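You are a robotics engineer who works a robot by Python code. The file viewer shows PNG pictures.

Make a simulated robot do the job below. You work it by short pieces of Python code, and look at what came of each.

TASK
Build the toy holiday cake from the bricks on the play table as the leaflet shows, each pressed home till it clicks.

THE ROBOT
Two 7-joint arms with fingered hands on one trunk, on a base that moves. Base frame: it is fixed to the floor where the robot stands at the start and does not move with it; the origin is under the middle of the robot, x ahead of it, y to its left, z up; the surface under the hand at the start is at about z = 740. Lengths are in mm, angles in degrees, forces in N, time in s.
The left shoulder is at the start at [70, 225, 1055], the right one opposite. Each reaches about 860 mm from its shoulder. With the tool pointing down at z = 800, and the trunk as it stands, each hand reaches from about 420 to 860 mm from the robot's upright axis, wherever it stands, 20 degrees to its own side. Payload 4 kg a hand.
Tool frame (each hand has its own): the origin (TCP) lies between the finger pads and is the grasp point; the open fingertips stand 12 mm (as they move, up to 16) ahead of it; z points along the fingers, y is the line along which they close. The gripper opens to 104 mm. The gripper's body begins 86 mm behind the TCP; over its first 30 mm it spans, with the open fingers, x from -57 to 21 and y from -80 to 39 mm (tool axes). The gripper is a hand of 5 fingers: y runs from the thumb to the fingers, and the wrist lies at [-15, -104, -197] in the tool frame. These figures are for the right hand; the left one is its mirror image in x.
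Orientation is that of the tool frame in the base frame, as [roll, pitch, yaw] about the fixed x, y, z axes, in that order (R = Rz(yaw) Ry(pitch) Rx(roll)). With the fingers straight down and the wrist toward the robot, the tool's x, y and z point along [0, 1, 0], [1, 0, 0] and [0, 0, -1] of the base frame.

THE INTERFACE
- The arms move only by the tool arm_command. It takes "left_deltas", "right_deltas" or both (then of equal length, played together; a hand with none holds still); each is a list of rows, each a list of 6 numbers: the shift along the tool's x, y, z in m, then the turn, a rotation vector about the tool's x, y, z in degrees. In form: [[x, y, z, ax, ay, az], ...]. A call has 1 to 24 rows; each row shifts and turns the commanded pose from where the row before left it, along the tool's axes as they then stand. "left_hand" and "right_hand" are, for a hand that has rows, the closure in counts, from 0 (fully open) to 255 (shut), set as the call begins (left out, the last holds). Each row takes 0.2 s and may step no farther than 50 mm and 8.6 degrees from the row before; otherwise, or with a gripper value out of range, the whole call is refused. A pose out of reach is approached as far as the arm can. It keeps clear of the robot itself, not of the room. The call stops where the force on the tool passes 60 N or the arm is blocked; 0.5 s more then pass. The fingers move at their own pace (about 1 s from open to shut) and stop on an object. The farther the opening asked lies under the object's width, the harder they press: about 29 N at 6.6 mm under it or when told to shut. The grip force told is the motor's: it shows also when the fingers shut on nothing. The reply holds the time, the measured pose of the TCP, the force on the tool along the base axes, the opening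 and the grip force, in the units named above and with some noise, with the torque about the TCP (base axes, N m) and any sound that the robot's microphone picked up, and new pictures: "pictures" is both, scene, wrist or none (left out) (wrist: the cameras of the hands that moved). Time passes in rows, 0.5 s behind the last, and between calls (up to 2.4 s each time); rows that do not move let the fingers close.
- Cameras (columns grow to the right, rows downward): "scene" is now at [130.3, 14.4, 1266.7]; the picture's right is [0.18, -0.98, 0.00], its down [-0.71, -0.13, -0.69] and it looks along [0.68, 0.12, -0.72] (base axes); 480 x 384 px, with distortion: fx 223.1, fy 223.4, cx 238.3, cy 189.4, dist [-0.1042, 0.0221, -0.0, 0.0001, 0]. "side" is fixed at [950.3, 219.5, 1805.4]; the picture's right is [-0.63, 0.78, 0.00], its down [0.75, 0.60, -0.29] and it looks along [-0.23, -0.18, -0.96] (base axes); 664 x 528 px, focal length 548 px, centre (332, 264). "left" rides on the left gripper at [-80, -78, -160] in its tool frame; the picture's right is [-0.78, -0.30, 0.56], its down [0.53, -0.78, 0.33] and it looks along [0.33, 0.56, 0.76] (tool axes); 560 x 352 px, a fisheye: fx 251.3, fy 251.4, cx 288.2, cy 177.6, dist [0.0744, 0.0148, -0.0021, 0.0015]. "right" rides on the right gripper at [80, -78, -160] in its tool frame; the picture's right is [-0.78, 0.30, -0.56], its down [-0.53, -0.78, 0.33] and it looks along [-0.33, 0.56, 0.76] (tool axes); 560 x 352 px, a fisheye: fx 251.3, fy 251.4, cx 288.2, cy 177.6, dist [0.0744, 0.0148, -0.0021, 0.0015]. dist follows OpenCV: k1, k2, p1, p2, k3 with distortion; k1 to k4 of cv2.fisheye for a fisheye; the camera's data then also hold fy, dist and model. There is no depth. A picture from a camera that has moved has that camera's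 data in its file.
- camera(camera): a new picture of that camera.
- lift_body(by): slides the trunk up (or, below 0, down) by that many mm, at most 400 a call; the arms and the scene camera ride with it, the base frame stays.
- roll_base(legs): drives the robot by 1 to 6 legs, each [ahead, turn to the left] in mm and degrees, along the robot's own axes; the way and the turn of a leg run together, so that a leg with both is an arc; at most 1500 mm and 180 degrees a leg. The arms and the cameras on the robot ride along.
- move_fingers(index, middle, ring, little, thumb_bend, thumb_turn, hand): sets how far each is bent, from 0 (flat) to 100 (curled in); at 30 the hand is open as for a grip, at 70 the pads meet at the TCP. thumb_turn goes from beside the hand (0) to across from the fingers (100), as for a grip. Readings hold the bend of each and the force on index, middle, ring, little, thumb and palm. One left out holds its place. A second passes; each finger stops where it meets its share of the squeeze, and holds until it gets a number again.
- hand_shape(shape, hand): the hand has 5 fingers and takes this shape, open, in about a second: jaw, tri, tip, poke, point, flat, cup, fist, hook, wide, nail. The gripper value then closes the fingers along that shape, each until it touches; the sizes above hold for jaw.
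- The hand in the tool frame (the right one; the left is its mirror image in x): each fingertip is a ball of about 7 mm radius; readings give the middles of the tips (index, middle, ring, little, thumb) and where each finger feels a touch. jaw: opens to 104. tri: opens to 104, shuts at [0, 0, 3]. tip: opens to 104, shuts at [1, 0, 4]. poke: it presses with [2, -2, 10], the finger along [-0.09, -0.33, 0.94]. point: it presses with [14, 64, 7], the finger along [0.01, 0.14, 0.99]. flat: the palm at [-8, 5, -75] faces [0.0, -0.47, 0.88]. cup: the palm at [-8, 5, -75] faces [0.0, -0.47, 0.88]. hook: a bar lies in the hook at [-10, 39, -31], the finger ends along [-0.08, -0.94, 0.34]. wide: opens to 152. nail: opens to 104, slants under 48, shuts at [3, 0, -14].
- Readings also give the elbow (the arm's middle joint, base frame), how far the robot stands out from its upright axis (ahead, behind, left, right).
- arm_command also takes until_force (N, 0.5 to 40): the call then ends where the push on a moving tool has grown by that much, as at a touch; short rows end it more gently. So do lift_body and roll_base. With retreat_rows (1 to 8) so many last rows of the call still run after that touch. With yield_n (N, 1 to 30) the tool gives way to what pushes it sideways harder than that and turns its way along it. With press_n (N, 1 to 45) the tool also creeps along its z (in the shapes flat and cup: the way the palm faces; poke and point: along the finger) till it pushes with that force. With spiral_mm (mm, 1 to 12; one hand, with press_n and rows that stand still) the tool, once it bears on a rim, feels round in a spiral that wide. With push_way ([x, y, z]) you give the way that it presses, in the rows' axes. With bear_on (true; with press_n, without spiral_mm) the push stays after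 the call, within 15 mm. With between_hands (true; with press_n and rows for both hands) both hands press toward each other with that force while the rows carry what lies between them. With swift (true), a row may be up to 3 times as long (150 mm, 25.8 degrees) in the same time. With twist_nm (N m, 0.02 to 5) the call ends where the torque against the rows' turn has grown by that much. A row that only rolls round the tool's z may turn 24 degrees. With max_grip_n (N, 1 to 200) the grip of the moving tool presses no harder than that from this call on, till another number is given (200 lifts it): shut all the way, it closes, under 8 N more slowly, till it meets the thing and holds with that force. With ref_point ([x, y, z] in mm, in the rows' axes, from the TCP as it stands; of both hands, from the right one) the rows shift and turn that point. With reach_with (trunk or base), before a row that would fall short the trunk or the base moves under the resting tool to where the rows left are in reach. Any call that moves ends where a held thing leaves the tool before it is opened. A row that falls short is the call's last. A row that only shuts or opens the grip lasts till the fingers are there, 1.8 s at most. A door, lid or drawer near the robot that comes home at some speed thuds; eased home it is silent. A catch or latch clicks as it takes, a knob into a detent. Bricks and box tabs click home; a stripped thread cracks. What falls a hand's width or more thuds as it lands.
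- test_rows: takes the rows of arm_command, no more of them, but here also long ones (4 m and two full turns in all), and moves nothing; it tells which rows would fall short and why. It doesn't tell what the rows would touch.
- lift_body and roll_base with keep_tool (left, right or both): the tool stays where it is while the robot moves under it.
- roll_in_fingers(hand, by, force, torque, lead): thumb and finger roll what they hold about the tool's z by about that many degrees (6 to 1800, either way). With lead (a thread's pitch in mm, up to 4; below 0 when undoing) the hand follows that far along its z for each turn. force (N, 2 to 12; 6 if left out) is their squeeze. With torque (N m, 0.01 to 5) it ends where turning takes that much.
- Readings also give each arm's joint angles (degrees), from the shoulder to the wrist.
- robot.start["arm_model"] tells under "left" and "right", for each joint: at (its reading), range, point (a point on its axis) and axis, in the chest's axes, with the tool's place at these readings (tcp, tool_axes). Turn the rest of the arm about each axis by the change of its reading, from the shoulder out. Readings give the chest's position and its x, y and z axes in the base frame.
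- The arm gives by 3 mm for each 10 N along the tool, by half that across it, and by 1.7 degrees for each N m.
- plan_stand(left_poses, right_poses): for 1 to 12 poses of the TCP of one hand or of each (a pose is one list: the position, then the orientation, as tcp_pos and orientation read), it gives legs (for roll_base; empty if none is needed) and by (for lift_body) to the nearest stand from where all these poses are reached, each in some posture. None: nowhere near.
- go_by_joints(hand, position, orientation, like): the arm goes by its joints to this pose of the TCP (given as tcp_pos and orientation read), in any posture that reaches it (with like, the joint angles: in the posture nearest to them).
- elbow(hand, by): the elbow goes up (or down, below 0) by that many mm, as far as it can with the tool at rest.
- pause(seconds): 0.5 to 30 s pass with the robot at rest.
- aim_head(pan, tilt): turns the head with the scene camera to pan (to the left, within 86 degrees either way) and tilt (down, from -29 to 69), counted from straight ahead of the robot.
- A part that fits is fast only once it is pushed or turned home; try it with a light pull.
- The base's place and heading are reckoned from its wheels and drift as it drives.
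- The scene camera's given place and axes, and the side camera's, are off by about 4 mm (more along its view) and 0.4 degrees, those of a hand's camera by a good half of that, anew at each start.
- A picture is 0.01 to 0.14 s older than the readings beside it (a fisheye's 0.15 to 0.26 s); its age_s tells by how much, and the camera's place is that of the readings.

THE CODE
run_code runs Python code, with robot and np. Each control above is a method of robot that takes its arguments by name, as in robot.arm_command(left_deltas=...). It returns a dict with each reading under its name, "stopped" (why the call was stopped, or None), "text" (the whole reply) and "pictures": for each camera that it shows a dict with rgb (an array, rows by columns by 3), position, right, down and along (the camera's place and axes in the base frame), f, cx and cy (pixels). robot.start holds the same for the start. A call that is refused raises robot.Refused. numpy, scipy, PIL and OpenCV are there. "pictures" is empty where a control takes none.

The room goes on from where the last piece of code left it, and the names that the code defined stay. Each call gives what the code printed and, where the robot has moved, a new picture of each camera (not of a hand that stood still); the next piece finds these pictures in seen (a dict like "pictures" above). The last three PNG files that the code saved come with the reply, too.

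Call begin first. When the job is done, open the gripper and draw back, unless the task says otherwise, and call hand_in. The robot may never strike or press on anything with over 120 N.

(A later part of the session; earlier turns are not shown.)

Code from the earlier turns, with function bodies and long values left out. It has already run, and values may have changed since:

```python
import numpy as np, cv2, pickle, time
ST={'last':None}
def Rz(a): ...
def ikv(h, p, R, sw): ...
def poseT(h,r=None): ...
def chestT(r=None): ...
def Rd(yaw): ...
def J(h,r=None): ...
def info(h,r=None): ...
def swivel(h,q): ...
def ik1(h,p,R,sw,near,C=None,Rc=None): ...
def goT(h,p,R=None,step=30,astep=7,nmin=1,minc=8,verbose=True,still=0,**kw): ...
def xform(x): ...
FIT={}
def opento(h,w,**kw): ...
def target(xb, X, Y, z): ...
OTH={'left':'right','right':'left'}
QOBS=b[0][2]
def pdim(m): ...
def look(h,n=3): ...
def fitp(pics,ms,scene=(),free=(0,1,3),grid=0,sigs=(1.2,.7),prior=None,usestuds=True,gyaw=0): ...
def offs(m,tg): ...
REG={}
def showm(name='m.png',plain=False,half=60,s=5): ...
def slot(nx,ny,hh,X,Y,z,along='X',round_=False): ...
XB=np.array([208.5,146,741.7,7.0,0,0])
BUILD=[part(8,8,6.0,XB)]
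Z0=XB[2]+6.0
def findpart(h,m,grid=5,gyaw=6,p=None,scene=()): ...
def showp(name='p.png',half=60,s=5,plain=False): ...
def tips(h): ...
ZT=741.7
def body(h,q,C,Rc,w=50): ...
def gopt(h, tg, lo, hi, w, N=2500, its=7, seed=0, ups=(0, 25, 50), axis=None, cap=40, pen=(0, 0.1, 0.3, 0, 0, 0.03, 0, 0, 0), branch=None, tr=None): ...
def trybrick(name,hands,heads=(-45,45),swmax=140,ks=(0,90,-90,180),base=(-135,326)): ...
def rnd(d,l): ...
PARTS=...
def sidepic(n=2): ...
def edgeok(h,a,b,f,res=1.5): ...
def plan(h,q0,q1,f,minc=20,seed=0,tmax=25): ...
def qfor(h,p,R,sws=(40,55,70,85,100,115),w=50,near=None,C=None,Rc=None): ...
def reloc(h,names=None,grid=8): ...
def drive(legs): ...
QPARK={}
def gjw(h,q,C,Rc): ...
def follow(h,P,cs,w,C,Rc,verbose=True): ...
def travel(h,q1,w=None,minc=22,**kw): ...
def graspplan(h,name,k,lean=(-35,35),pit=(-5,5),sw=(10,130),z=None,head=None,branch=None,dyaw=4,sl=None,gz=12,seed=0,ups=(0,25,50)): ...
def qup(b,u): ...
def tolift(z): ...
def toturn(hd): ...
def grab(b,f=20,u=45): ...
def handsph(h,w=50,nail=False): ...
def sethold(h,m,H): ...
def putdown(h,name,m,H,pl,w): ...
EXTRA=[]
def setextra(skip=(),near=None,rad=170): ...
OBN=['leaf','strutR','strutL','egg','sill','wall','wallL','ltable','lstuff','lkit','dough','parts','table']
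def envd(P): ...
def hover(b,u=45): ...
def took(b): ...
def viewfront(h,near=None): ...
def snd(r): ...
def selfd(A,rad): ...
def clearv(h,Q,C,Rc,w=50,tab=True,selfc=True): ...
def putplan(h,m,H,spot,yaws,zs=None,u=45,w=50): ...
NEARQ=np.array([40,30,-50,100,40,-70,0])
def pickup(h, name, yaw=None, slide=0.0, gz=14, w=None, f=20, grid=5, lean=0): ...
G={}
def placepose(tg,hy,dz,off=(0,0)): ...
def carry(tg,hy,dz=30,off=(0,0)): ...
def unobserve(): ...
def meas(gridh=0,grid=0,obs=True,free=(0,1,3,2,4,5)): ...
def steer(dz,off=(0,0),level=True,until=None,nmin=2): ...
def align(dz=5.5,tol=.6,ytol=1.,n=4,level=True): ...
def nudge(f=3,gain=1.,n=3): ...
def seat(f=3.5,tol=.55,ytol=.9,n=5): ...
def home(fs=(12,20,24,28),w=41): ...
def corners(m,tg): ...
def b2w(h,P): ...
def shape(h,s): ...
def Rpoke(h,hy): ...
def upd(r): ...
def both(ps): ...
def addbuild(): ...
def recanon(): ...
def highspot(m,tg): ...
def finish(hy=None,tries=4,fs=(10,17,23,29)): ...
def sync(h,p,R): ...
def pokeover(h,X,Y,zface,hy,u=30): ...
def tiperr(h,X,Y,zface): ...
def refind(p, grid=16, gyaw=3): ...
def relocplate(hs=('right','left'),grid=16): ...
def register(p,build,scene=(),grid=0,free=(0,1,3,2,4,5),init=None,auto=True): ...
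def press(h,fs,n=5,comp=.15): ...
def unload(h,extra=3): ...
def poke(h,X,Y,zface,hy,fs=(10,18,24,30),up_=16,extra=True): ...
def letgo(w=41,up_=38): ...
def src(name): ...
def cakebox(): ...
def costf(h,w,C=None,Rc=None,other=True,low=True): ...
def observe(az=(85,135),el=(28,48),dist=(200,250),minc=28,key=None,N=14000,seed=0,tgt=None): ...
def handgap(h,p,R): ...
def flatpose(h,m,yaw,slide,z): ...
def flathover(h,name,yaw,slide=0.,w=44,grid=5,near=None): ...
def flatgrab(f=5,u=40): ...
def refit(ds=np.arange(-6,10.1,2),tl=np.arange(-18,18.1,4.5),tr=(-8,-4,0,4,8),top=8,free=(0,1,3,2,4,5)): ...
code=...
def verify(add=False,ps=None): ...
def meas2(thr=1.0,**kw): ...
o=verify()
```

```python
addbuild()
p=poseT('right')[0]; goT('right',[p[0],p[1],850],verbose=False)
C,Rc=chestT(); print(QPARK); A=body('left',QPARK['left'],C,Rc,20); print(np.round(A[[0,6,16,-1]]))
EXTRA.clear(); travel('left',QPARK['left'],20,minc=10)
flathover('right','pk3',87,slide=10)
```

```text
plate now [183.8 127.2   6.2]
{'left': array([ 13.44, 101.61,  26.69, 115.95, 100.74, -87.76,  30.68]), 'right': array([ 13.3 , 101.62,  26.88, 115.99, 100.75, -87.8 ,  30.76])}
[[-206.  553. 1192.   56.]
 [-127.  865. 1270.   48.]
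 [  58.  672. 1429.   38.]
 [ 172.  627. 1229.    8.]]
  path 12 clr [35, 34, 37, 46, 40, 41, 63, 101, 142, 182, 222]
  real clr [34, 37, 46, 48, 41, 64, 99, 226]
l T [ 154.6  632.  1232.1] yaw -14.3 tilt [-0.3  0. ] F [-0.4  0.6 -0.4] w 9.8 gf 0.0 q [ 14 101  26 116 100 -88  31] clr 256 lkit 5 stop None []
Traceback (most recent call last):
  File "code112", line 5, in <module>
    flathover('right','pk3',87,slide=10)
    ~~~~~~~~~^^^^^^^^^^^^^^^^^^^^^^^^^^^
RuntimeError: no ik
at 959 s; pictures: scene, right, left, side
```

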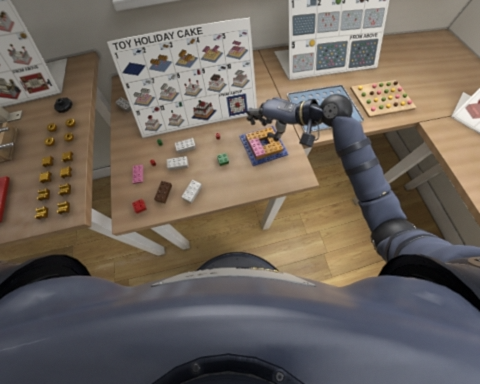

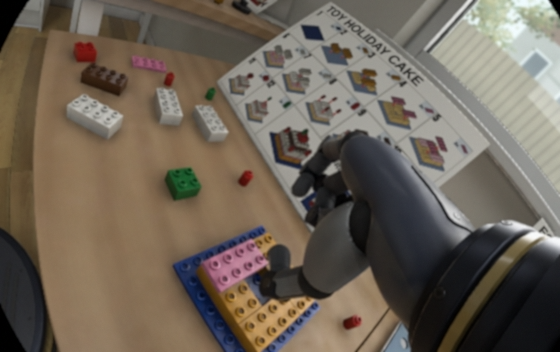

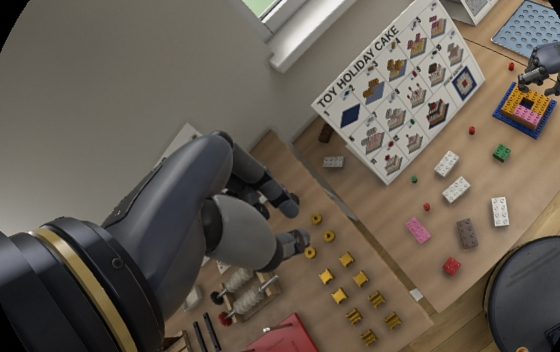

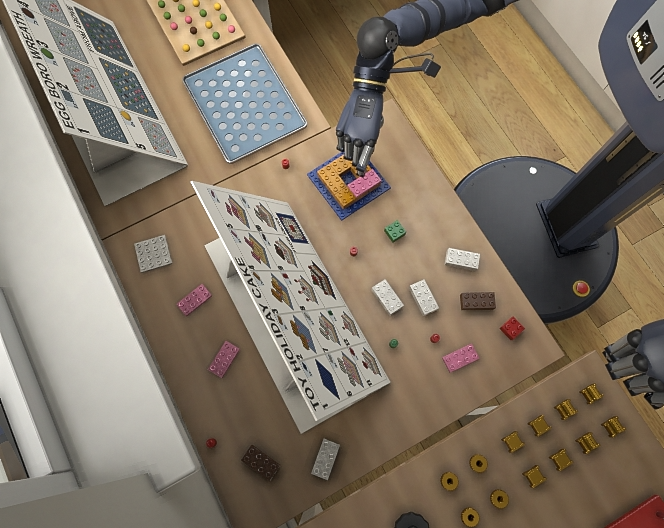

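```python
def margins(h,p,R,dzs=(0,),sws=(25,40,55,70,85,100,115),dC=(0,0)):
    C,Rc=chestT(); res=[]
    for dz in dzs:
        C1=C+[dC[0],dC[1],dz]; n=len(sws)
        out,_,_=ikv(h,np.tile(Rc.T@(np.array(p,float)-C1),(n,1)),np.tile(Rc.T@R,(n,1,1)),np.array(sws,float)); Q=np.vstack([o[0] for o in out]); mg=np.concatenate([o[1] for o in out])
        i=mg.argmax(); res.append((dz,round(mg[i]),np.round(Q[i]).astype(int).tolist()))
    return res
print(chestT()[0])
for r in margins('right',[167,554,734],Rd(87),dzs=(0,-40,-80,-120)): print('R pick',r)
for r in margins('right',[167,554,780],Rd(87),dzs=(0,-40,-80,-120)): print('R hover',r)
for r in margins('left',[167,554,734],Rd(-93),dzs=(0,-40,40)): print('L pick',r)
for r in margins('left',[167,554,780],Rd(-93),dzs=(0,-40,40)): print('L hover',r)
for r in margins('left',target(XB,6,4,764),Rd(-83),dzs=(0,-40,40)): print('L place',r)
for r in margins('right',target(XB,6,4,764),Rd(97),dzs=(0,-40,40)): print('R place',r)
for r in margins('right',target(XB,6,4,800),Rd(97),dzs=(0,-40,40)): print('R place hover',r)
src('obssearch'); print(QOBS,NEARQ); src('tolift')
```

```text
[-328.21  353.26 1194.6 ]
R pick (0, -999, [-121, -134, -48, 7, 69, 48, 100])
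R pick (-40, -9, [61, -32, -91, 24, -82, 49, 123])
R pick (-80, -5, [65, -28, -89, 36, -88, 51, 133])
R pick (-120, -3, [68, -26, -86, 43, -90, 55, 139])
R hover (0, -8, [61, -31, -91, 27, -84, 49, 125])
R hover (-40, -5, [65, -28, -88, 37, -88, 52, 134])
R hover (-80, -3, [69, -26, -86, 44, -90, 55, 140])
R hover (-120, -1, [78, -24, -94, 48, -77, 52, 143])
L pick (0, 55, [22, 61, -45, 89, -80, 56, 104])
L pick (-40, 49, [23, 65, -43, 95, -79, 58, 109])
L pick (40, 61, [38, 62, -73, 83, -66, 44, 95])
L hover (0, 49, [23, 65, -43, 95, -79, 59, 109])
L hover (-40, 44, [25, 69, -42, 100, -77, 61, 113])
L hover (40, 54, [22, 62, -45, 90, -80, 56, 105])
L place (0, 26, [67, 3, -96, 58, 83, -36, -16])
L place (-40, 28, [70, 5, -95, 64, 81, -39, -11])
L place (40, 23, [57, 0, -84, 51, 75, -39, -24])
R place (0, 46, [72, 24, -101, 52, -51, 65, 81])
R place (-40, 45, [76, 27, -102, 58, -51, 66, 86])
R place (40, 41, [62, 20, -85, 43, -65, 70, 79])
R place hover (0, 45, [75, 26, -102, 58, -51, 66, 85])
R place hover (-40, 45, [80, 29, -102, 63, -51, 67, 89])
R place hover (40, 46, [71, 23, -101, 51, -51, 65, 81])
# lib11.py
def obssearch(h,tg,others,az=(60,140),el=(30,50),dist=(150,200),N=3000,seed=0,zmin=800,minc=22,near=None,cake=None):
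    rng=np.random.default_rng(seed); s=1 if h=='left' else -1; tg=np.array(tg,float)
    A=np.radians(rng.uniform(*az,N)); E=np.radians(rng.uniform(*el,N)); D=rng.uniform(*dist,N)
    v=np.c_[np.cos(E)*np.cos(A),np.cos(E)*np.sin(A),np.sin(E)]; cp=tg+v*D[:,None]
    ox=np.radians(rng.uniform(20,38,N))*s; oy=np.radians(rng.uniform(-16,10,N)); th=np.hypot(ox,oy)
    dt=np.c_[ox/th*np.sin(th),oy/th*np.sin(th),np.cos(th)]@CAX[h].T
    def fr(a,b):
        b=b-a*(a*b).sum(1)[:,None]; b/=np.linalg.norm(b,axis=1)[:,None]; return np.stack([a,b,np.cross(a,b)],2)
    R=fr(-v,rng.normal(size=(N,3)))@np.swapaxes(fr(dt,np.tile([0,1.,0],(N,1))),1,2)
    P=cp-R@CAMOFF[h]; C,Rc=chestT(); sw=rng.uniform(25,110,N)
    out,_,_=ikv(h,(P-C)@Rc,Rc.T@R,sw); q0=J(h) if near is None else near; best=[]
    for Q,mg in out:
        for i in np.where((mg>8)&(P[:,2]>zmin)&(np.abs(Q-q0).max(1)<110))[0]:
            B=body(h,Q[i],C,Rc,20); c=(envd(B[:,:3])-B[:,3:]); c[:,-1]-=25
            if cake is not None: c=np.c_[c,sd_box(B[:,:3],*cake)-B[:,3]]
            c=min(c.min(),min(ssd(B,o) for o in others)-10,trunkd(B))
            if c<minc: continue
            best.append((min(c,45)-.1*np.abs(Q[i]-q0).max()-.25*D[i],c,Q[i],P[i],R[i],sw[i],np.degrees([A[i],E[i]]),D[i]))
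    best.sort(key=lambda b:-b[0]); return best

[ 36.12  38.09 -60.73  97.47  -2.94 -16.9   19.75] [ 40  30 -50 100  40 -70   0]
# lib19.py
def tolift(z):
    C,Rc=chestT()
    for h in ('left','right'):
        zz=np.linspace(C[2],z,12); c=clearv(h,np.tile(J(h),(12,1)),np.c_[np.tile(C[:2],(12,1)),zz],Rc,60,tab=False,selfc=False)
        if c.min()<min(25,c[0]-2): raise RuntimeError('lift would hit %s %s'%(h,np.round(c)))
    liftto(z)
at 959 s; pictures: none, as the robot has not moved
```

```python
G['h']='left'; shape('right','tip'); opento('right',10); unobserve()
flathover('left','pk3',-93,slide=-10)
```

```text
path 8 clr [57, 78, 102, 136, 174, 213, 248]
  real clr [78, 214, 266]
r T [ 119.6 -131.  1050.3] yaw 14.8 tilt [0.1 0. ] F [-0.9 -0.5 -0.4] w 10.4 gf 0.1 q [ 56  65 -35  98  82 -78  -4] clr 359 table 58 stop None []
  path 10 clr [223, 183, 146, 106, 69, 39, 32, 33, 27]
  real clr [105, 71, 41, 32, 37, 27]
l T [166.6 553.8 777.6] yaw -93.6 tilt [-0.1 -0.1] F [ 0.2 -0.2 -0.1] w 42.9 gf 0.0 q [  7  47 -10  95  82 -80 -71] clr 37 ltable 20 stop None []
  part [180.2 557.8 741.7  -3.5] moved [ 3.4  3.8 -0.1] s 1.2 [242]
at 976 s; pictures: scene, right, left, side, p.png
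```

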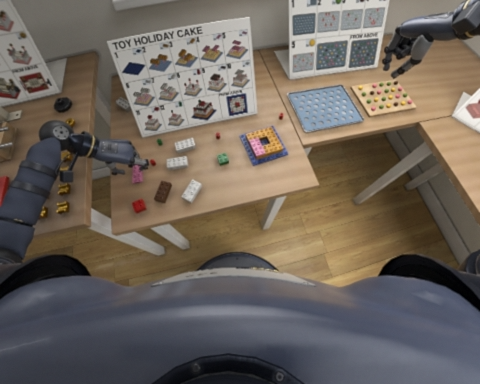

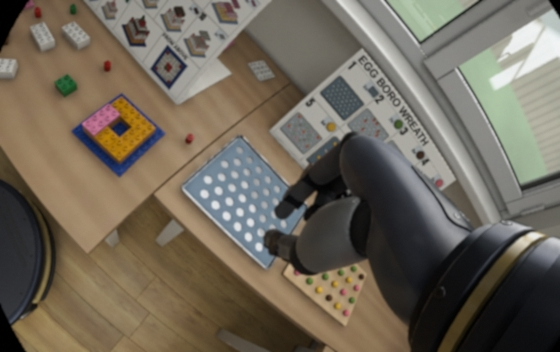

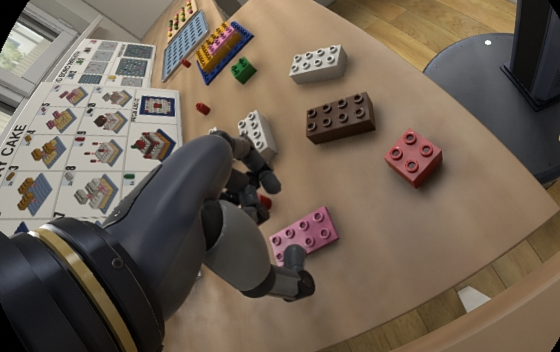

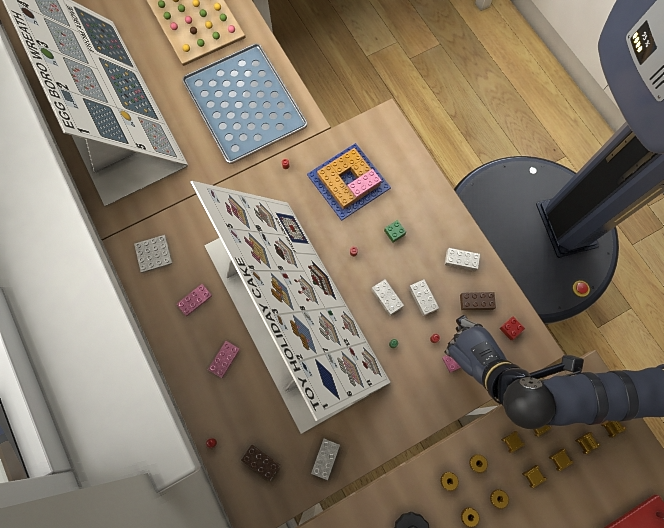

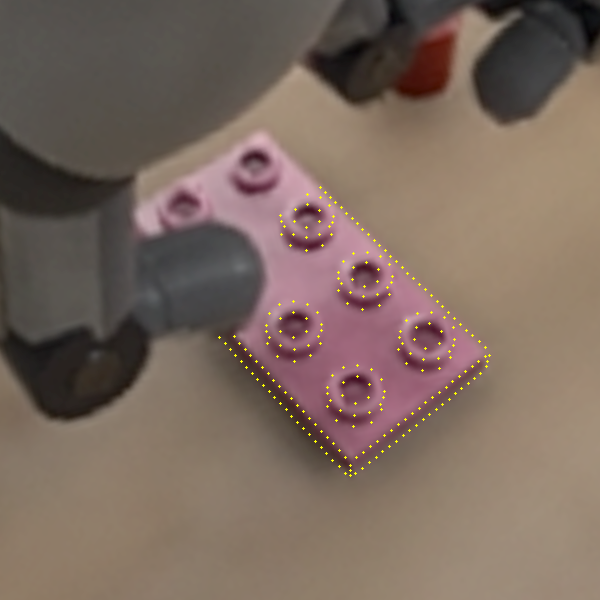

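```python
def clrs(h,q,w,C=None,Rc=None):
    if C is None: C,Rc=chestT()
    A=body(h,q,C,Rc,w); D=envd(A[:,:3])-A[:,3:]; o=np.argsort(D.min(0))[:4]
    return [(OBN[j],round(D[:,j].min()),int(D[:,j].argmin()),np.round(A[D[:,j].argmin()]).astype(int).tolist()) for j in o]
h='left'; p,R=flatpose(h,PARTS['pk3'],-93,-10,733.5)
for sw in (swivel(h,J(h)),50,60,70,80,90):
    q,mg=ik1(h,p,R,sw,J(h)); print(round(sw),round(mg),clrs(h,q,44))
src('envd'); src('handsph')
```

```text
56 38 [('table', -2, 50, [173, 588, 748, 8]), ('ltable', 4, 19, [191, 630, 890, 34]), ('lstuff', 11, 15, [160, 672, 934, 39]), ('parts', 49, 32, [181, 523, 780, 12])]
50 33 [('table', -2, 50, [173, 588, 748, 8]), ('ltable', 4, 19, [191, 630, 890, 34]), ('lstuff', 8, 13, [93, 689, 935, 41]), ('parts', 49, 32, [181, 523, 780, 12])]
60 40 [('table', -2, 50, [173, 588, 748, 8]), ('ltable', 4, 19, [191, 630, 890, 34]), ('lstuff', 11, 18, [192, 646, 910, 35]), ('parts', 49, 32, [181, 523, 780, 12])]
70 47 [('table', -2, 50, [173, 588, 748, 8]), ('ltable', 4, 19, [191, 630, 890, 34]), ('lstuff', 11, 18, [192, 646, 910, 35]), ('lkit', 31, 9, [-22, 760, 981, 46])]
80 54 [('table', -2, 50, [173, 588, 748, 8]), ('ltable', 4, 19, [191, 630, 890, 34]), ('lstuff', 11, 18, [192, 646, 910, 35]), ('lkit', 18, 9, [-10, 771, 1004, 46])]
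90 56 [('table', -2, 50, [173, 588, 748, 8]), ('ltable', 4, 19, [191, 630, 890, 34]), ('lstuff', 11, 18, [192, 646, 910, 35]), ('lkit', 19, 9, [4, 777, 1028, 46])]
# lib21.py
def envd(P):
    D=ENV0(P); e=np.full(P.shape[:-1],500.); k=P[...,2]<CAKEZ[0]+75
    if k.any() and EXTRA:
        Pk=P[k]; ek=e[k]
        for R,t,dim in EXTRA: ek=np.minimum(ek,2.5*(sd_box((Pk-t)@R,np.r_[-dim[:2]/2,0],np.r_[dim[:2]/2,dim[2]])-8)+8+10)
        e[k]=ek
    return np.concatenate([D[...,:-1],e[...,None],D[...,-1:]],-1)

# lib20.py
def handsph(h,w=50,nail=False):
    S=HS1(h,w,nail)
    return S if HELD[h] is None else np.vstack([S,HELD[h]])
at 976 s; pictures: none, as the robot has not moved
```

```python
code='''
def clrs(h,q,w,C=None,Rc=None):
    if C is None: C,Rc=chestT()
    A=body(h,q,C,Rc,w); D=envd(A[:,:3])-A[:,3:]; o=np.argsort(D.min(0))[:4]
    return [(OBN[j],round(D[:,j].min()),int(D[:,j].argmin()),np.round(A[D[:,j].argmin()]).astype(int).tolist()) for j in o]
def margins(h,p,R,dzs=(0,),sws=(25,40,55,70,85,100,115),dC=(0,0)):
    C,Rc=chestT(); res=[]
    for dz in dzs:
        C1=C+[dC[0],dC[1],dz]; n=len(sws)
        out,_,_=ikv(h,np.tile(Rc.T@(np.array(p,float)-C1),(n,1)),np.tile(Rc.T@R,(n,1,1)),np.array(sws,float)); Q=np.vstack([o[0] for o in out]); mg=np.concatenate([o[1] for o in out])
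        i=mg.argmax(); res.append((dz,round(mg[i]),np.round(Q[i]).astype(int).tolist()))
    return res
def slide(h,dxy,f=3,step=5,dyaw=0):
    p,R=poseT(h); n=int(np.ceil(np.linalg.norm(dxy)/step)); assert n<=22
    d=R.T@np.r_[dxy,0]/n/1000; rows=[[float(x) for x in d]+[0.]*3]*n+[[0.]*6]*2
    r=upd(robot.arm_command(**{h+'_deltas':rows},press_n=f,push_way=[float(x) for x in R.T@[0,0,-1.]])); info(h); return r
'''
open('lib34.py','w').write(code); exec(code)
h='left'; m=PARTS['pk3']; p,R=poseT(h); goT(h,p+[0,0,35],verbose=False); shape(h,'poke')
R=Rpoke(h,-45); c=np.r_[m['x'][:2],ZT+6.4+7.2]-R@np.array([-2.1,.5,3.])
for cc in (c,c+[-15,-28,0]):
    q,mg=ik1(h,cc,R,swivel(h,J(h)),J(h)); print(mg,np.round(q),clrs(h,q,20))
goT(h,c+[0,0,30],R,step=12); m1,_=findpart(h,m,grid=4,gyaw=3); showp(); print(tips(h))
```

```text
42.0271252850543 [-18.  39.   8. 102.  81. -43. -48.] [('lstuff', -26, 18, [101, 682, 893, 35]), ('ltable', -25, 20, [129, 649, 865, 32]), ('table', 0, 50, [169, 572, 750, 8]), ('lkit', 69, 13, [-13, 722, 919, 41])]
37.57406569356556 [-19.  38.   4. 106.  76. -40. -42.] [('lstuff', -13, 15, [40, 681, 911, 39]), ('ltable', -8, 19, [100, 637, 879, 34]), ('table', 0, 50, [154, 544, 750, 8]), ('parts', 32, 57, [181, 517, 771, 8])]
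Traceback (most recent call last):
  File "code116", line 23, in <module>
    goT(h,c+[0,0,30],R,step=12); m1,_=findpart(h,m,grid=4,gyaw=3); showp(); print(tips(h))
    ~~~^^^^^^^^^^^^^^^^^^^^^^^^
RuntimeError: clearance (2.5, 'lstuff', 19) at 0.90
at 978 s; pictures: scene, left, side
```

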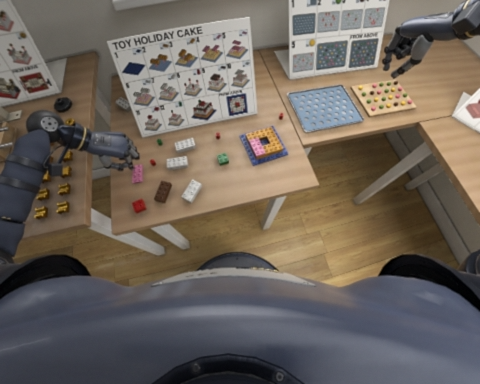

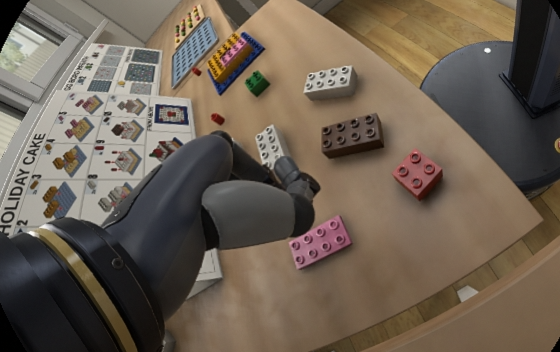

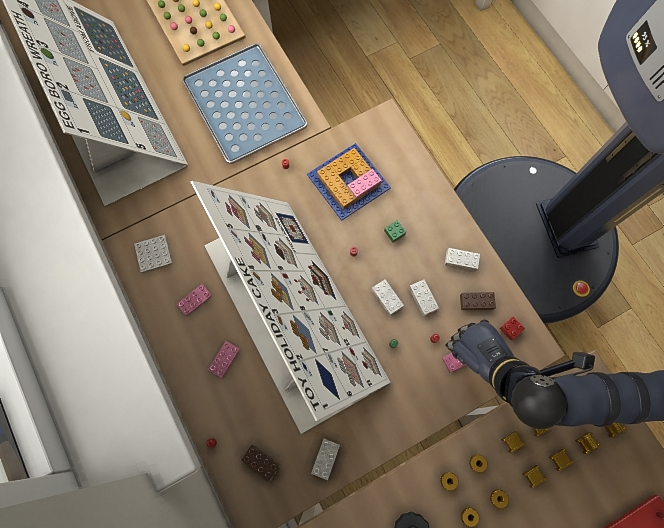

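```python
h='left'; print(tips(h))
for hy in (-60,-45,-30,-15):
    R=Rd(hy); c=np.r_[m['x'][:2],ZT+6.4+7.2]-R@tips(h)[0]
    for cc in (c,c+[-15,-28,0]):
        q,mg=ik1(h,cc,R,65,J(h)); print(hy,round(mg),np.round(q),[k[:3] for k in clrs(h,q,20)])
```

```text
[[ -2.3   5.    3.9]
 [-10.8   0.  -38.9]]
-60 42 [ -4.  51.  -9. 102.  71. -56. -38.] [('table', 6, 58), ('ltable', 16, 20), ('lstuff', 26, 19), ('lkit', 49, 10)]
-60 37 [ -4.  51. -12. 107.  66. -55. -31.] [('table', 6, 58), ('parts', 29, 56), ('lstuff', 38, 14), ('ltable', 38, 20)]
-45 36 [ -8.  50.  -7. 108.  57. -52. -16.] [('table', 6, 58), ('ltable', 21, 25), ('lstuff', 33, 19), ('lkit', 63, 11)]
-45 32 [ -7.  51. -12. 112.  51. -51.  -8.] [('table', 6, 58), ('parts', 20, 56), ('lstuff', 38, 13), ('ltable', 44, 20)]
-30 32 [-10.  50.  -9. 112.  41. -52.   9.] [('table', 6, 58), ('ltable', 25, 25), ('lstuff', 39, 14), ('lkit', 77, 11)]
-30 28 [ -9.  50. -15. 116.  35. -53.  17.] [('table', 6, 58), ('parts', 22, 56), ('lstuff', 42, 13), ('ltable', 52, 25)]
-15 28 [ -9.  50. -14. 116.  25. -56.  34.] [('table', 6, 58), ('ltable', 33, 25), ('lstuff', 42, 13), ('lkit', 86, 10)]
-15 25 [ -7.  51. -20. 119.  20. -59.  41.] [('table', 6, 58), ('parts', 34, 56), ('lstuff', 49, 13), ('ltable', 60, 25)]
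at 978 s; pictures: none, as the robot has not moved
```

```python
h='left'; R=Rd(-20); m=PARTS['pk3']; c=np.r_[m['x'][:2],ZT+6.4+7.2]-R@tips(h)[0]
goT(h,c+[0,0,55],R,step=12,verbose=False); goT(h,c+[0,0,30],R,step=12,verbose=False)
m,_=findpart(h,m,grid=4,gyaw=3); c=np.r_[m['x'][:2],ZT+6.4+7.2]-R@tips(h)[0]
goT(h,c+[0,0,7],R,step=6,verbose=False); r=goT(h,c-[0,0,2],R,step=2,until_force=2)
print('tip z',(poseT(h)[0]+R@tips(h)[0])[2]-ZT)
slide(h,[-15,-28],3); unload(h,6); goT(h,poseT(h)[0]+[0,0,30],R,step=8,verbose=False)
m1=dict(m,x=m['x']+[-15,-28,0,0,0,0]); PARTS['pk3'],_=findpart(h,m1,grid=6,gyaw=15); showp()
```

```text
part [177.2 556.1 741.7  -3.6] moved [-3.  -1.7 -0.1] s 1.07 [338]
l T [178.3 557.4 756.9] yaw -19.9 tilt [-0.3 -0.2] F [ 0.2 -0.6 -0.4] w 0.0 gf 0.0 q [-12  31   2 115  28 -64   6] clr 32 ltable 25 stop None []
tip z 11.599999999999909
l T [163.9 530.8 757.2] yaw -19.9 tilt [-0.3 -0.2] F [0.5 1.1 2.9] w 0.0 gf 0.1 q [-12  28   0 118  23 -65   8] clr 31 parts 56 stop None []
  part [164.  528.2 741.7  -0. ] moved [1.8 0.1 3.6] s 1.2 [330]
at 990 s; pictures: scene, left, side, p.png
```

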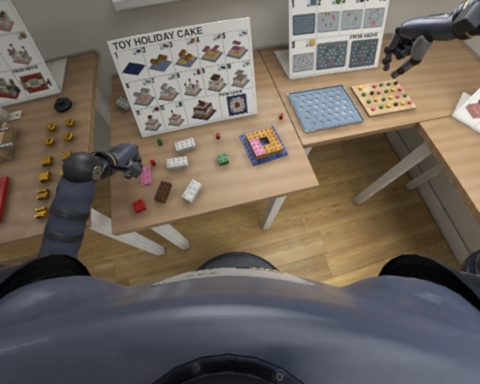

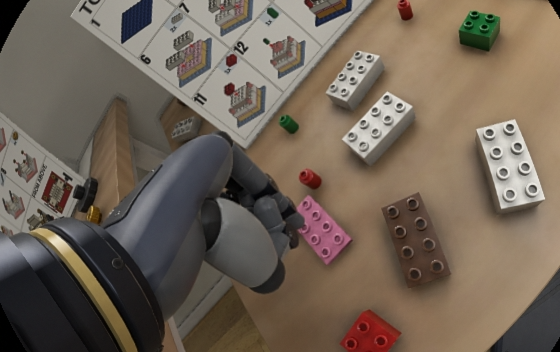

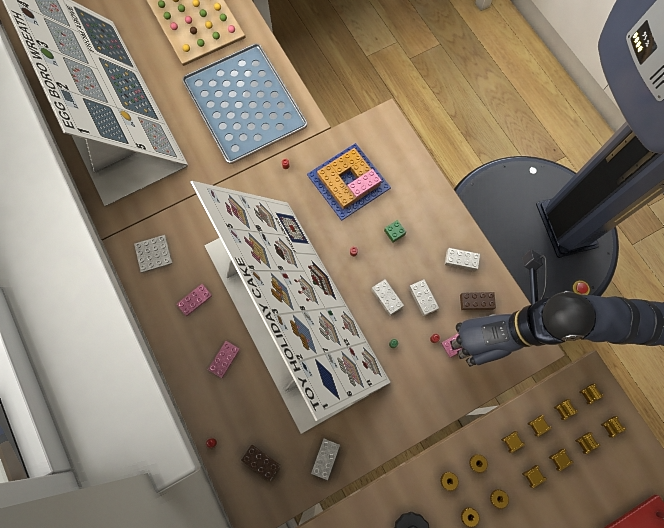

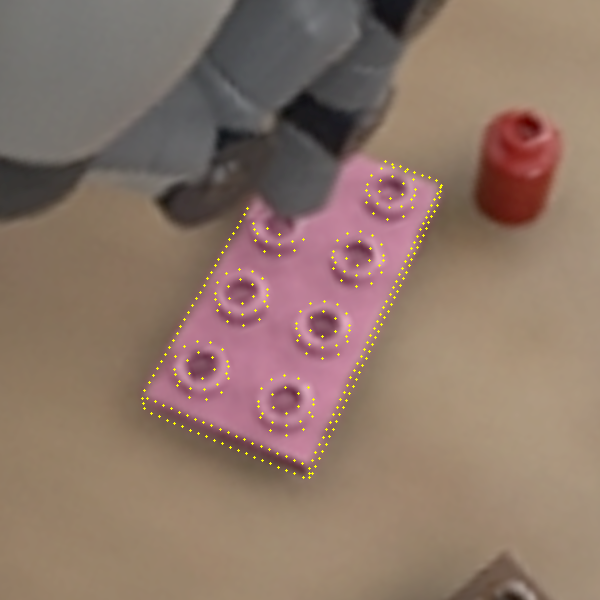

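```python
h='left'; goT(h,poseT(h)[0]+[0,0,30],verbose=False)
flathover('left','pk3',-90,slide=-9)
p,R=flatpose(h,PARTS['pk3'],-90,-9,733.5); q,mg=ik1(h,p,R,swivel(h,J(h)),J(h)); print(round(mg),clrs(h,q,44))
pic=ST['fp'][0]
for k in ('red2',): PARTS[k]=fitp([pic],PARTS[k],free=(0,1),grid=4) if False else PARTS[k]
print(PARTS['red2']['x'])
```

```text
path 7 clr [62, 56, 49, 44, 32, 27]
  real clr [61, 56, 50, 44, 32, 26]
l T [157.3 527.6 776.5] yaw -89.8 tilt [-0.3  0. ] F [ 0.2 -0.  -1.5] w 42.8 gf 0.1 q [ 23  65 -45 100  97 -54 -63] clr 28 lkit 9 stop None []
  part [164.9 529.1 741.7   0.1] moved [0.9 0.9 0.1] s 1.19 [260]
50 [('table', -2, 50, [157, 559, 748, 8]), ('lkit', 22, 9, [-10, 769, 1013, 46]), ('ltable', 26, 19, [172, 602, 890, 34]), ('lstuff', 27, 15, [146, 653, 942, 39])]
[201.75 499.75 741.7    0.     0.     0.  ]
at 999 s; pictures: scene, left, side, p.png
```

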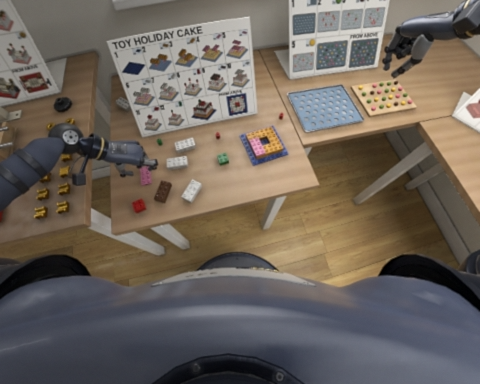

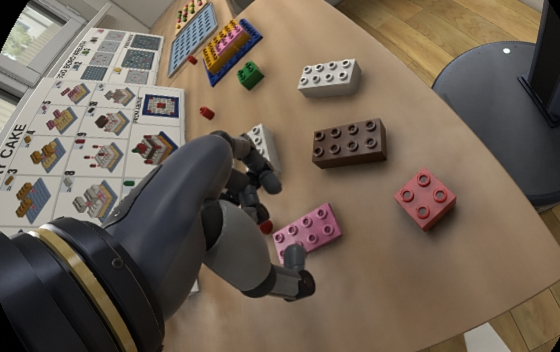

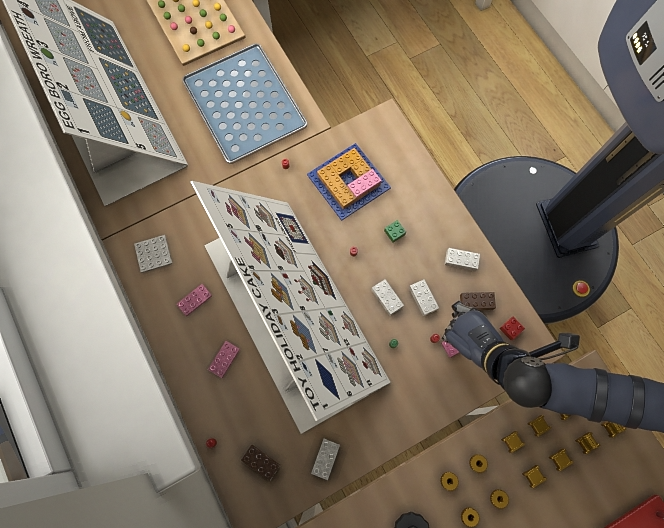

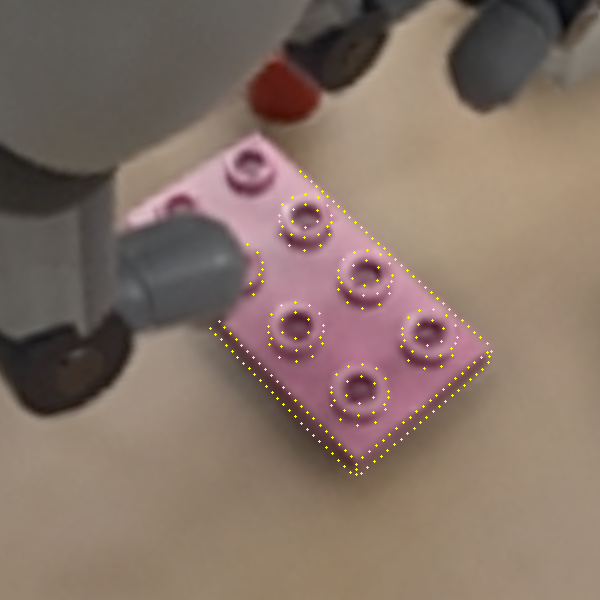

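```python
flatgrab()
```

```text
grasp clr (22.0, 'lkit', 9)
   press 3 z 733.0 F [ 0.1 -0.1  0.9] w 43.5 
  tips [[-1.1, 29.0, -13.7], [0.6, -29.0, -16.1]]
l T [155.4 527.7 732.8] yaw -89.9 tilt [0.1 0.2] F [ 0.1 -1.1  2.7] w 30.3 gf 0.0 q [ 21  61 -46  94  95 -52 -67] clr 23 lkit 9 stop None []
  tips [[-2.8, 16.7, -14.0], [-0.7, -27.3, -14.8]] [3.4, 0.0, 0.0, 0.0, 0.3, 0.1]
l T [155.9 526.9 771.2] yaw -90.0 tilt [-0.1 -0.4] F [-0.1 -0.1 -0.2] w 25.3 gf 5.3 q [ 22  64 -44  99  96 -55 -63] clr 26 lkit 9 stop None []
  part [161.8 534.6 779.8   0.4] moved [-3.6  6.2  0.4] s 0.71 [150]
  H [ 5.9 -7.7 -8.9]
at 1007 s; pictures: scene, left, side, h.png
```

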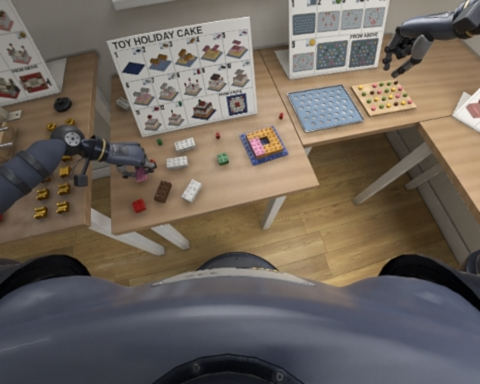

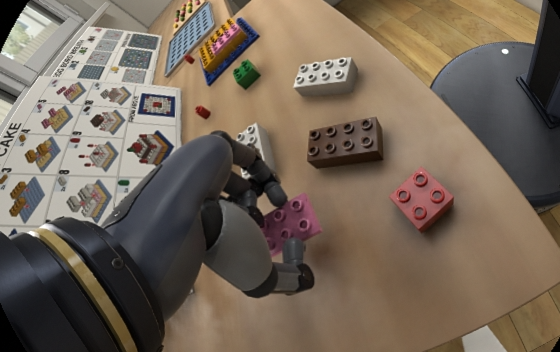

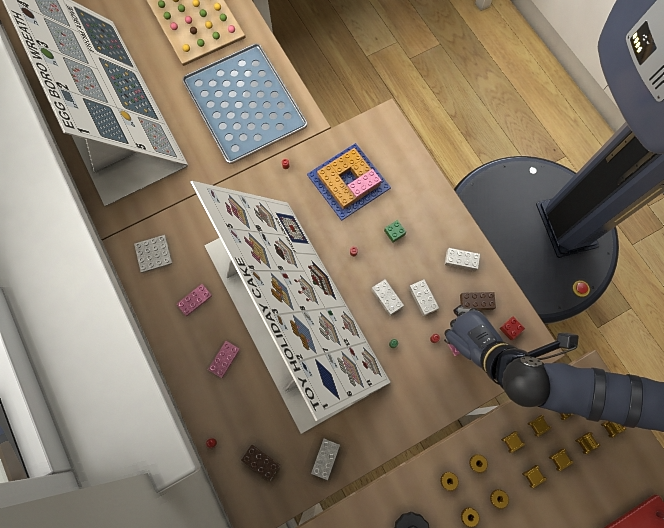

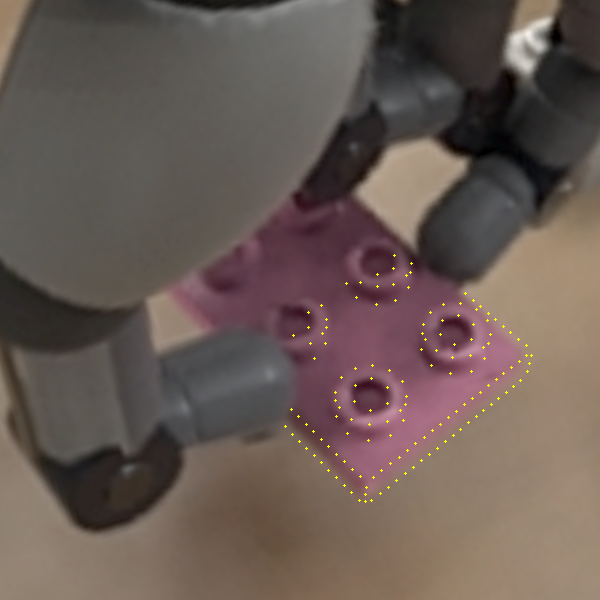

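```python
goT('left',poseT('left')[0]+[0,-20,30],step=10,verbose=False)
tgP2=slot(4,2,6.4,6,5,Z0+19.2,'Y'); carry(tgP2,-83,dz=34); observe(az=(185,260),el=(20,45),N=30000); meas(grid=2.5); refit(tl=np.arange(-27,27.1,4.5)); print(tips('left'))
```

```text
path 11 clr [26, 26, 41, 43, 44, 45, 41, 42, 46, 31]
  real clr [26, 43, 42, 43, 46, 45, 41, 46, 45, 31]
l T [197.8  88.3 805.3] yaw -84.1 tilt [0.2 0.3] F [ 0.3 -0.2  0.3] w 25.2 gf 5.0 q [ 57   1 -68  60  64 -55 -22] clr 106 leaf 66 stop None []
l T [198.3  90.2 792.8] yaw -84.0 tilt [0.1 0.2] F [-0.9 -0.8  0.1] w 25.2 gf 5.2 q [ 56   1 -68  58  64 -53 -23] clr 98 leaf 66 stop None []
  obs c 37 [  66.   52. -100.   97.  -47.   42.  -29.] [107. 150. 832.] az/el [238.  29.] 207 los 1.00
  path 14 clr [219, 239, 225, 216, 207, 196, 138, 78, 44, 36, 42, 40, 28]
  real clr [216, 78, 43, 43, 44, 50, 27]
r T [107.3 151.4 832.8] yaw 154.7 tilt [ 71.2 -43.8] F [-0.3  0.4 -0.2] w 10.4 gf 0.1 q [  67   52 -100   96  -46   42  -30] clr 98 table 24 stop None []
  reg [([-1.0, 0.0, -2.1, 0.1, 0.1, 0.0], np.float64(1.26), 1734), ([-2.4, 0.2, -2.0, -0.2, 0.1, -0.0], np.float64(0.97), 2208)] held [ 0.2  0.8 -0.7  1.6  0.8 -0.6] 0.62 [152, 257]
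  OFF Y 1.34 X -2.03 dz 36.13 yaw 1.64 tilt 0.7 -0.8
   [((6.0, -4.5, 0), 0.98), ((6.0, -4.5, -4), 0.98), ((6.0, -4.5, 0), 0.98), ((8.0, 0.0, 0), 0.97), ((10.0, -13.5, -8), 0.76), ((6.0, -9.0, -4), 0.99), ((6.0, -4.5, -4), 0.98), ((6.0, -4.5, 4), 0.96)]
  OFF Y 4.87 X 3.37 dz 32.04 yaw -2.04 tilt -3.1 -7.4 H [ 9.8 -3.1 -4. ]
[[ -3.   17.1 -13.4]
 [ -1.3 -24.9 -14.2]]
at 1027 s; pictures: scene, right, left, side, m.png
```

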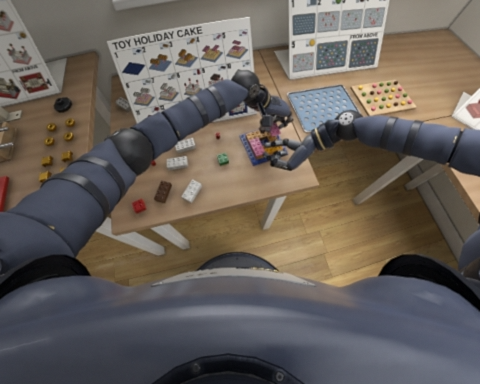

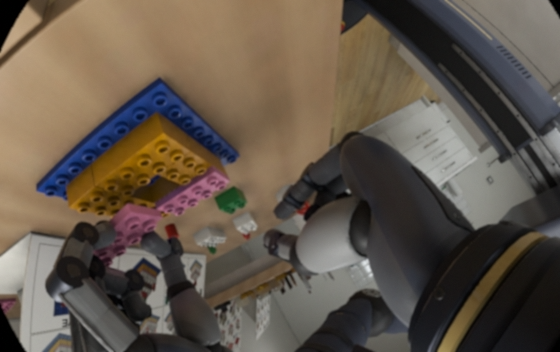

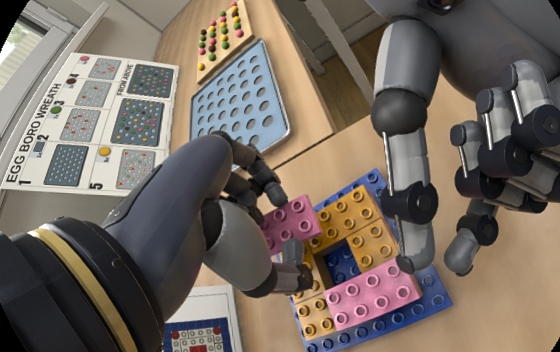

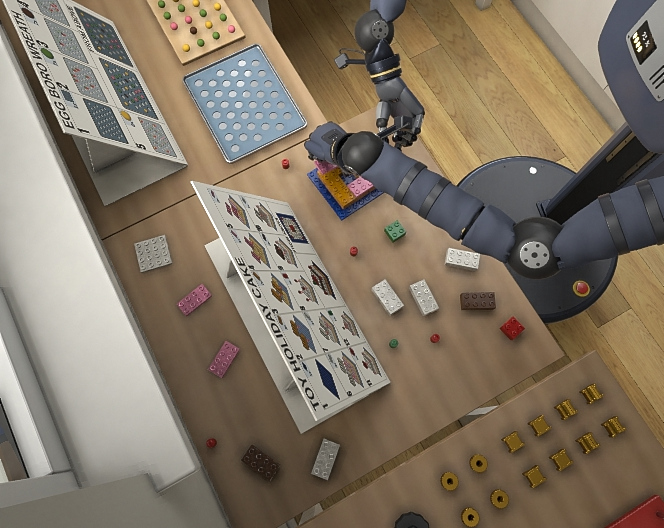

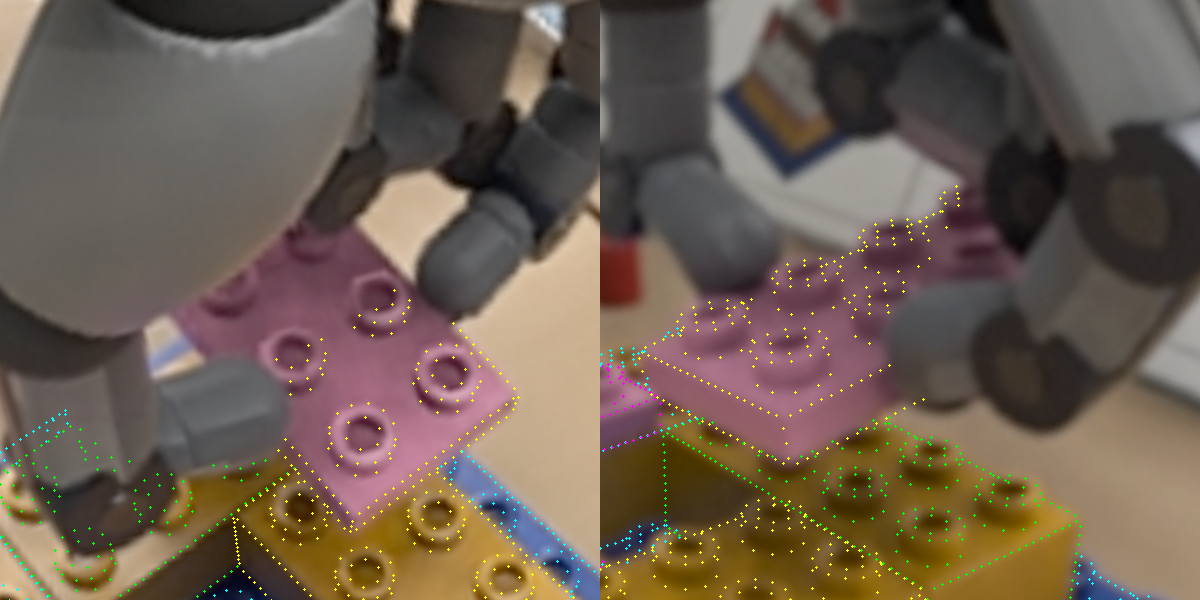

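```python
def cz():
    m=G['mm']; R,t=xform(m['x']); d=pdim(m); cs=np.array([[a*d[0]/2,b*d[1]/2,0] for a in (-1,1) for b in (-1,1)])@R.T+t
    L=(cs-np.r_[XB[:2],0])@Rz(XB[3]); print('   corners (X,Y,dz)',[(round(4-l[1]/16,1),round(4+l[0]/16,1),round(l[2]-G['tg']['x'][2],1)) for l in L])
cz(); steer(16,level=False); meas2(.95); cz(); steer(11,level=False); meas2(.95); cz()
```

```text
corners (X,Y,dz) [(np.float64(7.1), np.float64(3.3), np.float64(28.8)), (np.float64(5.2), np.float64(3.4), np.float64(27.1)), (np.float64(7.3), np.float64(7.2), np.float64(37.0)), (np.float64(5.3), np.float64(7.3), np.float64(35.3))]
  reg [([0.2, -0.1, -2.0, 0.3, 0.1, 0.1], np.float64(1.26), 1375), ([-2.3, 0.6, -2.1, -0.2, 0.1, -0.0], np.float64(0.99), 1911)] held [ 1.1 -0.8  0.   0.7  0.5  0. ] 1.12 [150, 223]
  OFF Y -0.77 X 1.55 dz 17.26 yaw 0.01 tilt -2.6 -7.3
   corners (X,Y,dz) [(np.float64(7.1), np.float64(3.0), np.float64(13.9)), (np.float64(5.1), np.float64(3.0), np.float64(12.5)), (np.float64(7.1), np.float64(6.9), np.float64(22.1)), (np.float64(5.1), np.float64(6.9), np.float64(20.6))]
  reg [([-0.8, 0.7, -2.1, 0.3, 0.3, 0.0], np.float64(1.3), 1279), ([-2.2, 0.5, -2.2, -0.3, 0.0, -0.1], np.float64(1.0), 1812)] held [-0.5  0.3 -0.3  0.4  0.1  0.6] 1.14 [150, 216]
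  OFF Y -0.79 X -0.58 dz 9.65 yaw 0.38 tilt -2.4 -7.0
   corners (X,Y,dz) [(np.float64(7.0), np.float64(3.0), np.float64(6.4)), (np.float64(5.0), np.float64(3.0), np.float64(5.1)), (np.float64(6.9), np.float64(6.9), np.float64(14.2)), (np.float64(5.0), np.float64(6.9), np.float64(12.9))]
at 1031 s; pictures: scene, left, side, m.png
```

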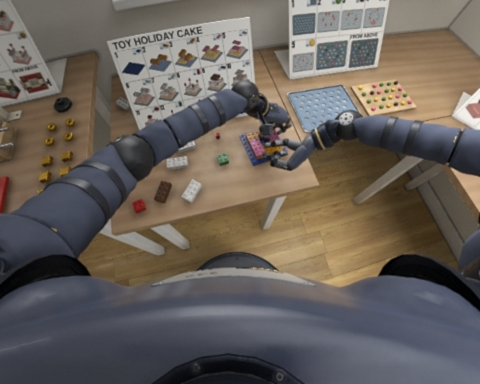

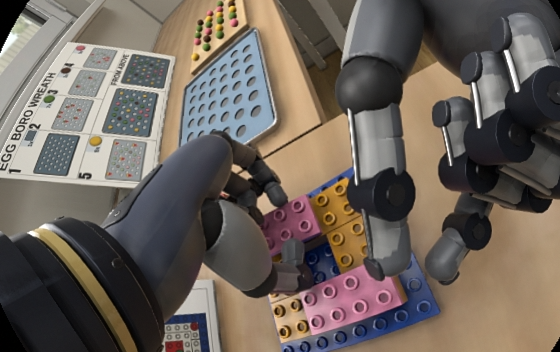

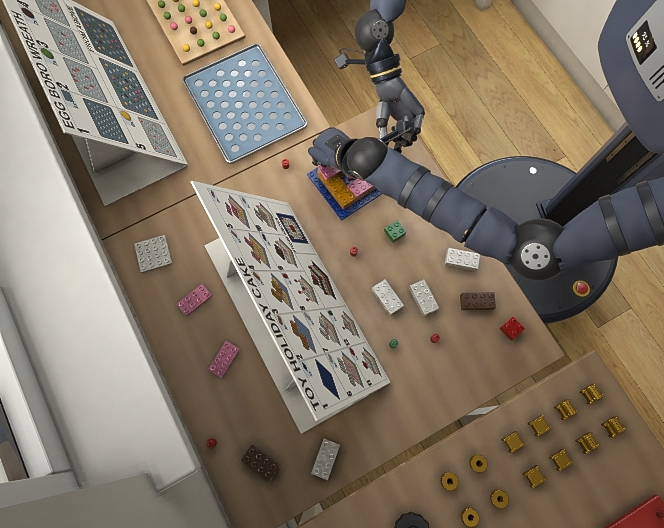

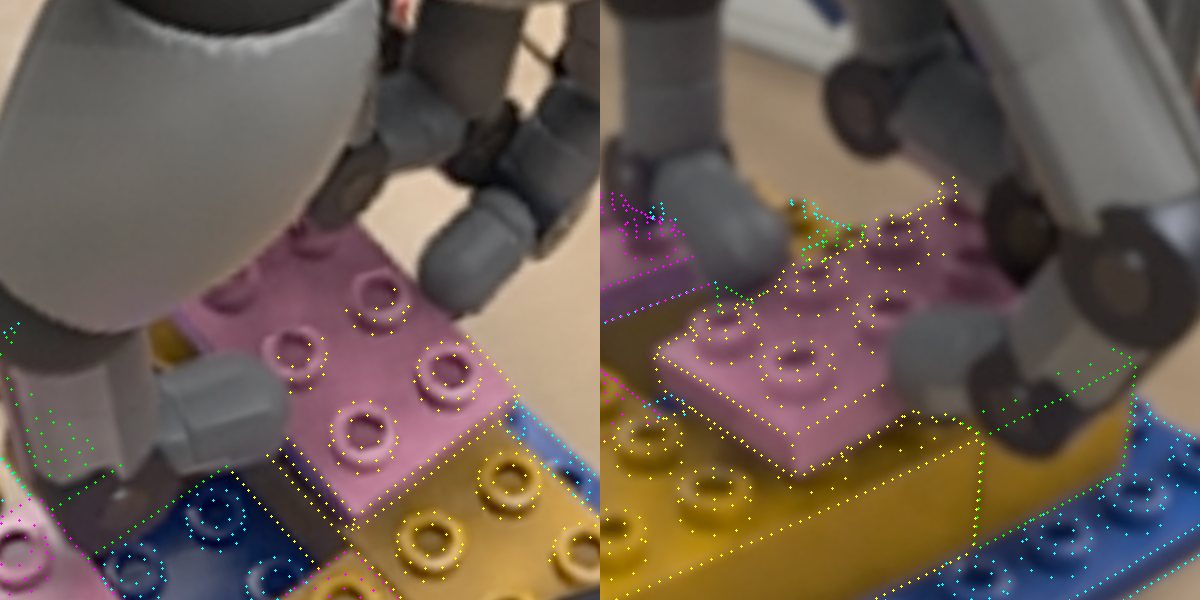

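```python
def cz():
    m=G['mm']; R,t=xform(m['x']); d=pdim(m); cs=np.array([[a*d[0]/2,b*d[1]/2,0] for a in (-1,1) for b in (-1,1)])@R.T+t
    L=(cs-np.r_[XB[:2],0])@Rz(XB[3]); print('   corners',' '.join('(%.0f,%.0f):%.1f'%(4-l[1]/16,4+l[0]/16,l[2]-G['tg']['x'][2]) for l in L))
r=steer(6,off=(-.15,-.2),level=False,until=2); meas2(1.05); cz()
press('left',[2.5],7); meas2(1.05); cz()
```

```text
reg [([-0.6, 0.8, -2.9, -0.1, 0.5, 0.1], np.float64(1.26), 1305), ([-2.2, 1.2, -2.2, -0.4, 0.1, -0.1], np.float64(1.01), 1771)] held [-0.6  0.6 -1.7 -0.2 -0.1  3.6] 1.04 [156, 225]
  OFF Y 0.26 X -0.16 dz 5.32 yaw 0.12 tilt -2.2 -3.4
   [((0.0, -4.5, -4), 1.06), ((0.0, -4.5, 0), 1.07), ((-2.0, -9.0, -4), 1.06), ((0.0, 0.0, 0), 1.06), ((-2.0, -9.0, 0), 1.05), ((0.0, -4.5, 0), 1.06), ((0.0, -4.5, -4), 1.06), ((0.0, -4.5, -8), 1.06)]
  OFF Y 0.10 X -0.42 dz 4.91 yaw 0.47 tilt -1.7 -2.5 H [ 9.2 -3.7 -1.7]
   corners (7,3):4.0 (5,3):3.1 (7,7):6.8 (5,7):5.8
   press 2.5 z 764.7 F [-0.6  0.5  1.8] w 25.1 
  reg [([0.6, 2.6, -2.5, 0.2, 0.5, 0.1], np.float64(1.27), 1340), ([-2.1, 1.4, -2.2, -0.4, 0.1, -0.1], np.float64(1.02), 1774)] held [ 1.5  0.9  1.6 -0.  -0.2  2. ] 1.04 [152, 221]
  OFF Y -0.19 X 0.36 dz 3.82 yaw 0.04 tilt -1.7 -0.5
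   [((0.0, 0.0, 0), 1.04), ((0.0, 0.0, -4), 1.04), ((-2.0, -4.5, 0), 1.04), ((0.0, 0.0, 4), 1.02), ((-2.0, -4.5, 4), 0.96), ((-2.0, -4.5, -4), 1.04), ((2.0, 4.5, 0), 1.03), ((0.0, 0.0, 0), 1.05)]
  OFF Y -0.19 X 0.26 dz 3.77 yaw 0.16 tilt -1.4 -0.3 H [10.5 -4.5 -3.2]
   corners (7,3):4.0 (5,3):3.2 (7,7):4.4 (5,7):3.6
at 1035 s; pictures: scene, left, side, m.png
```

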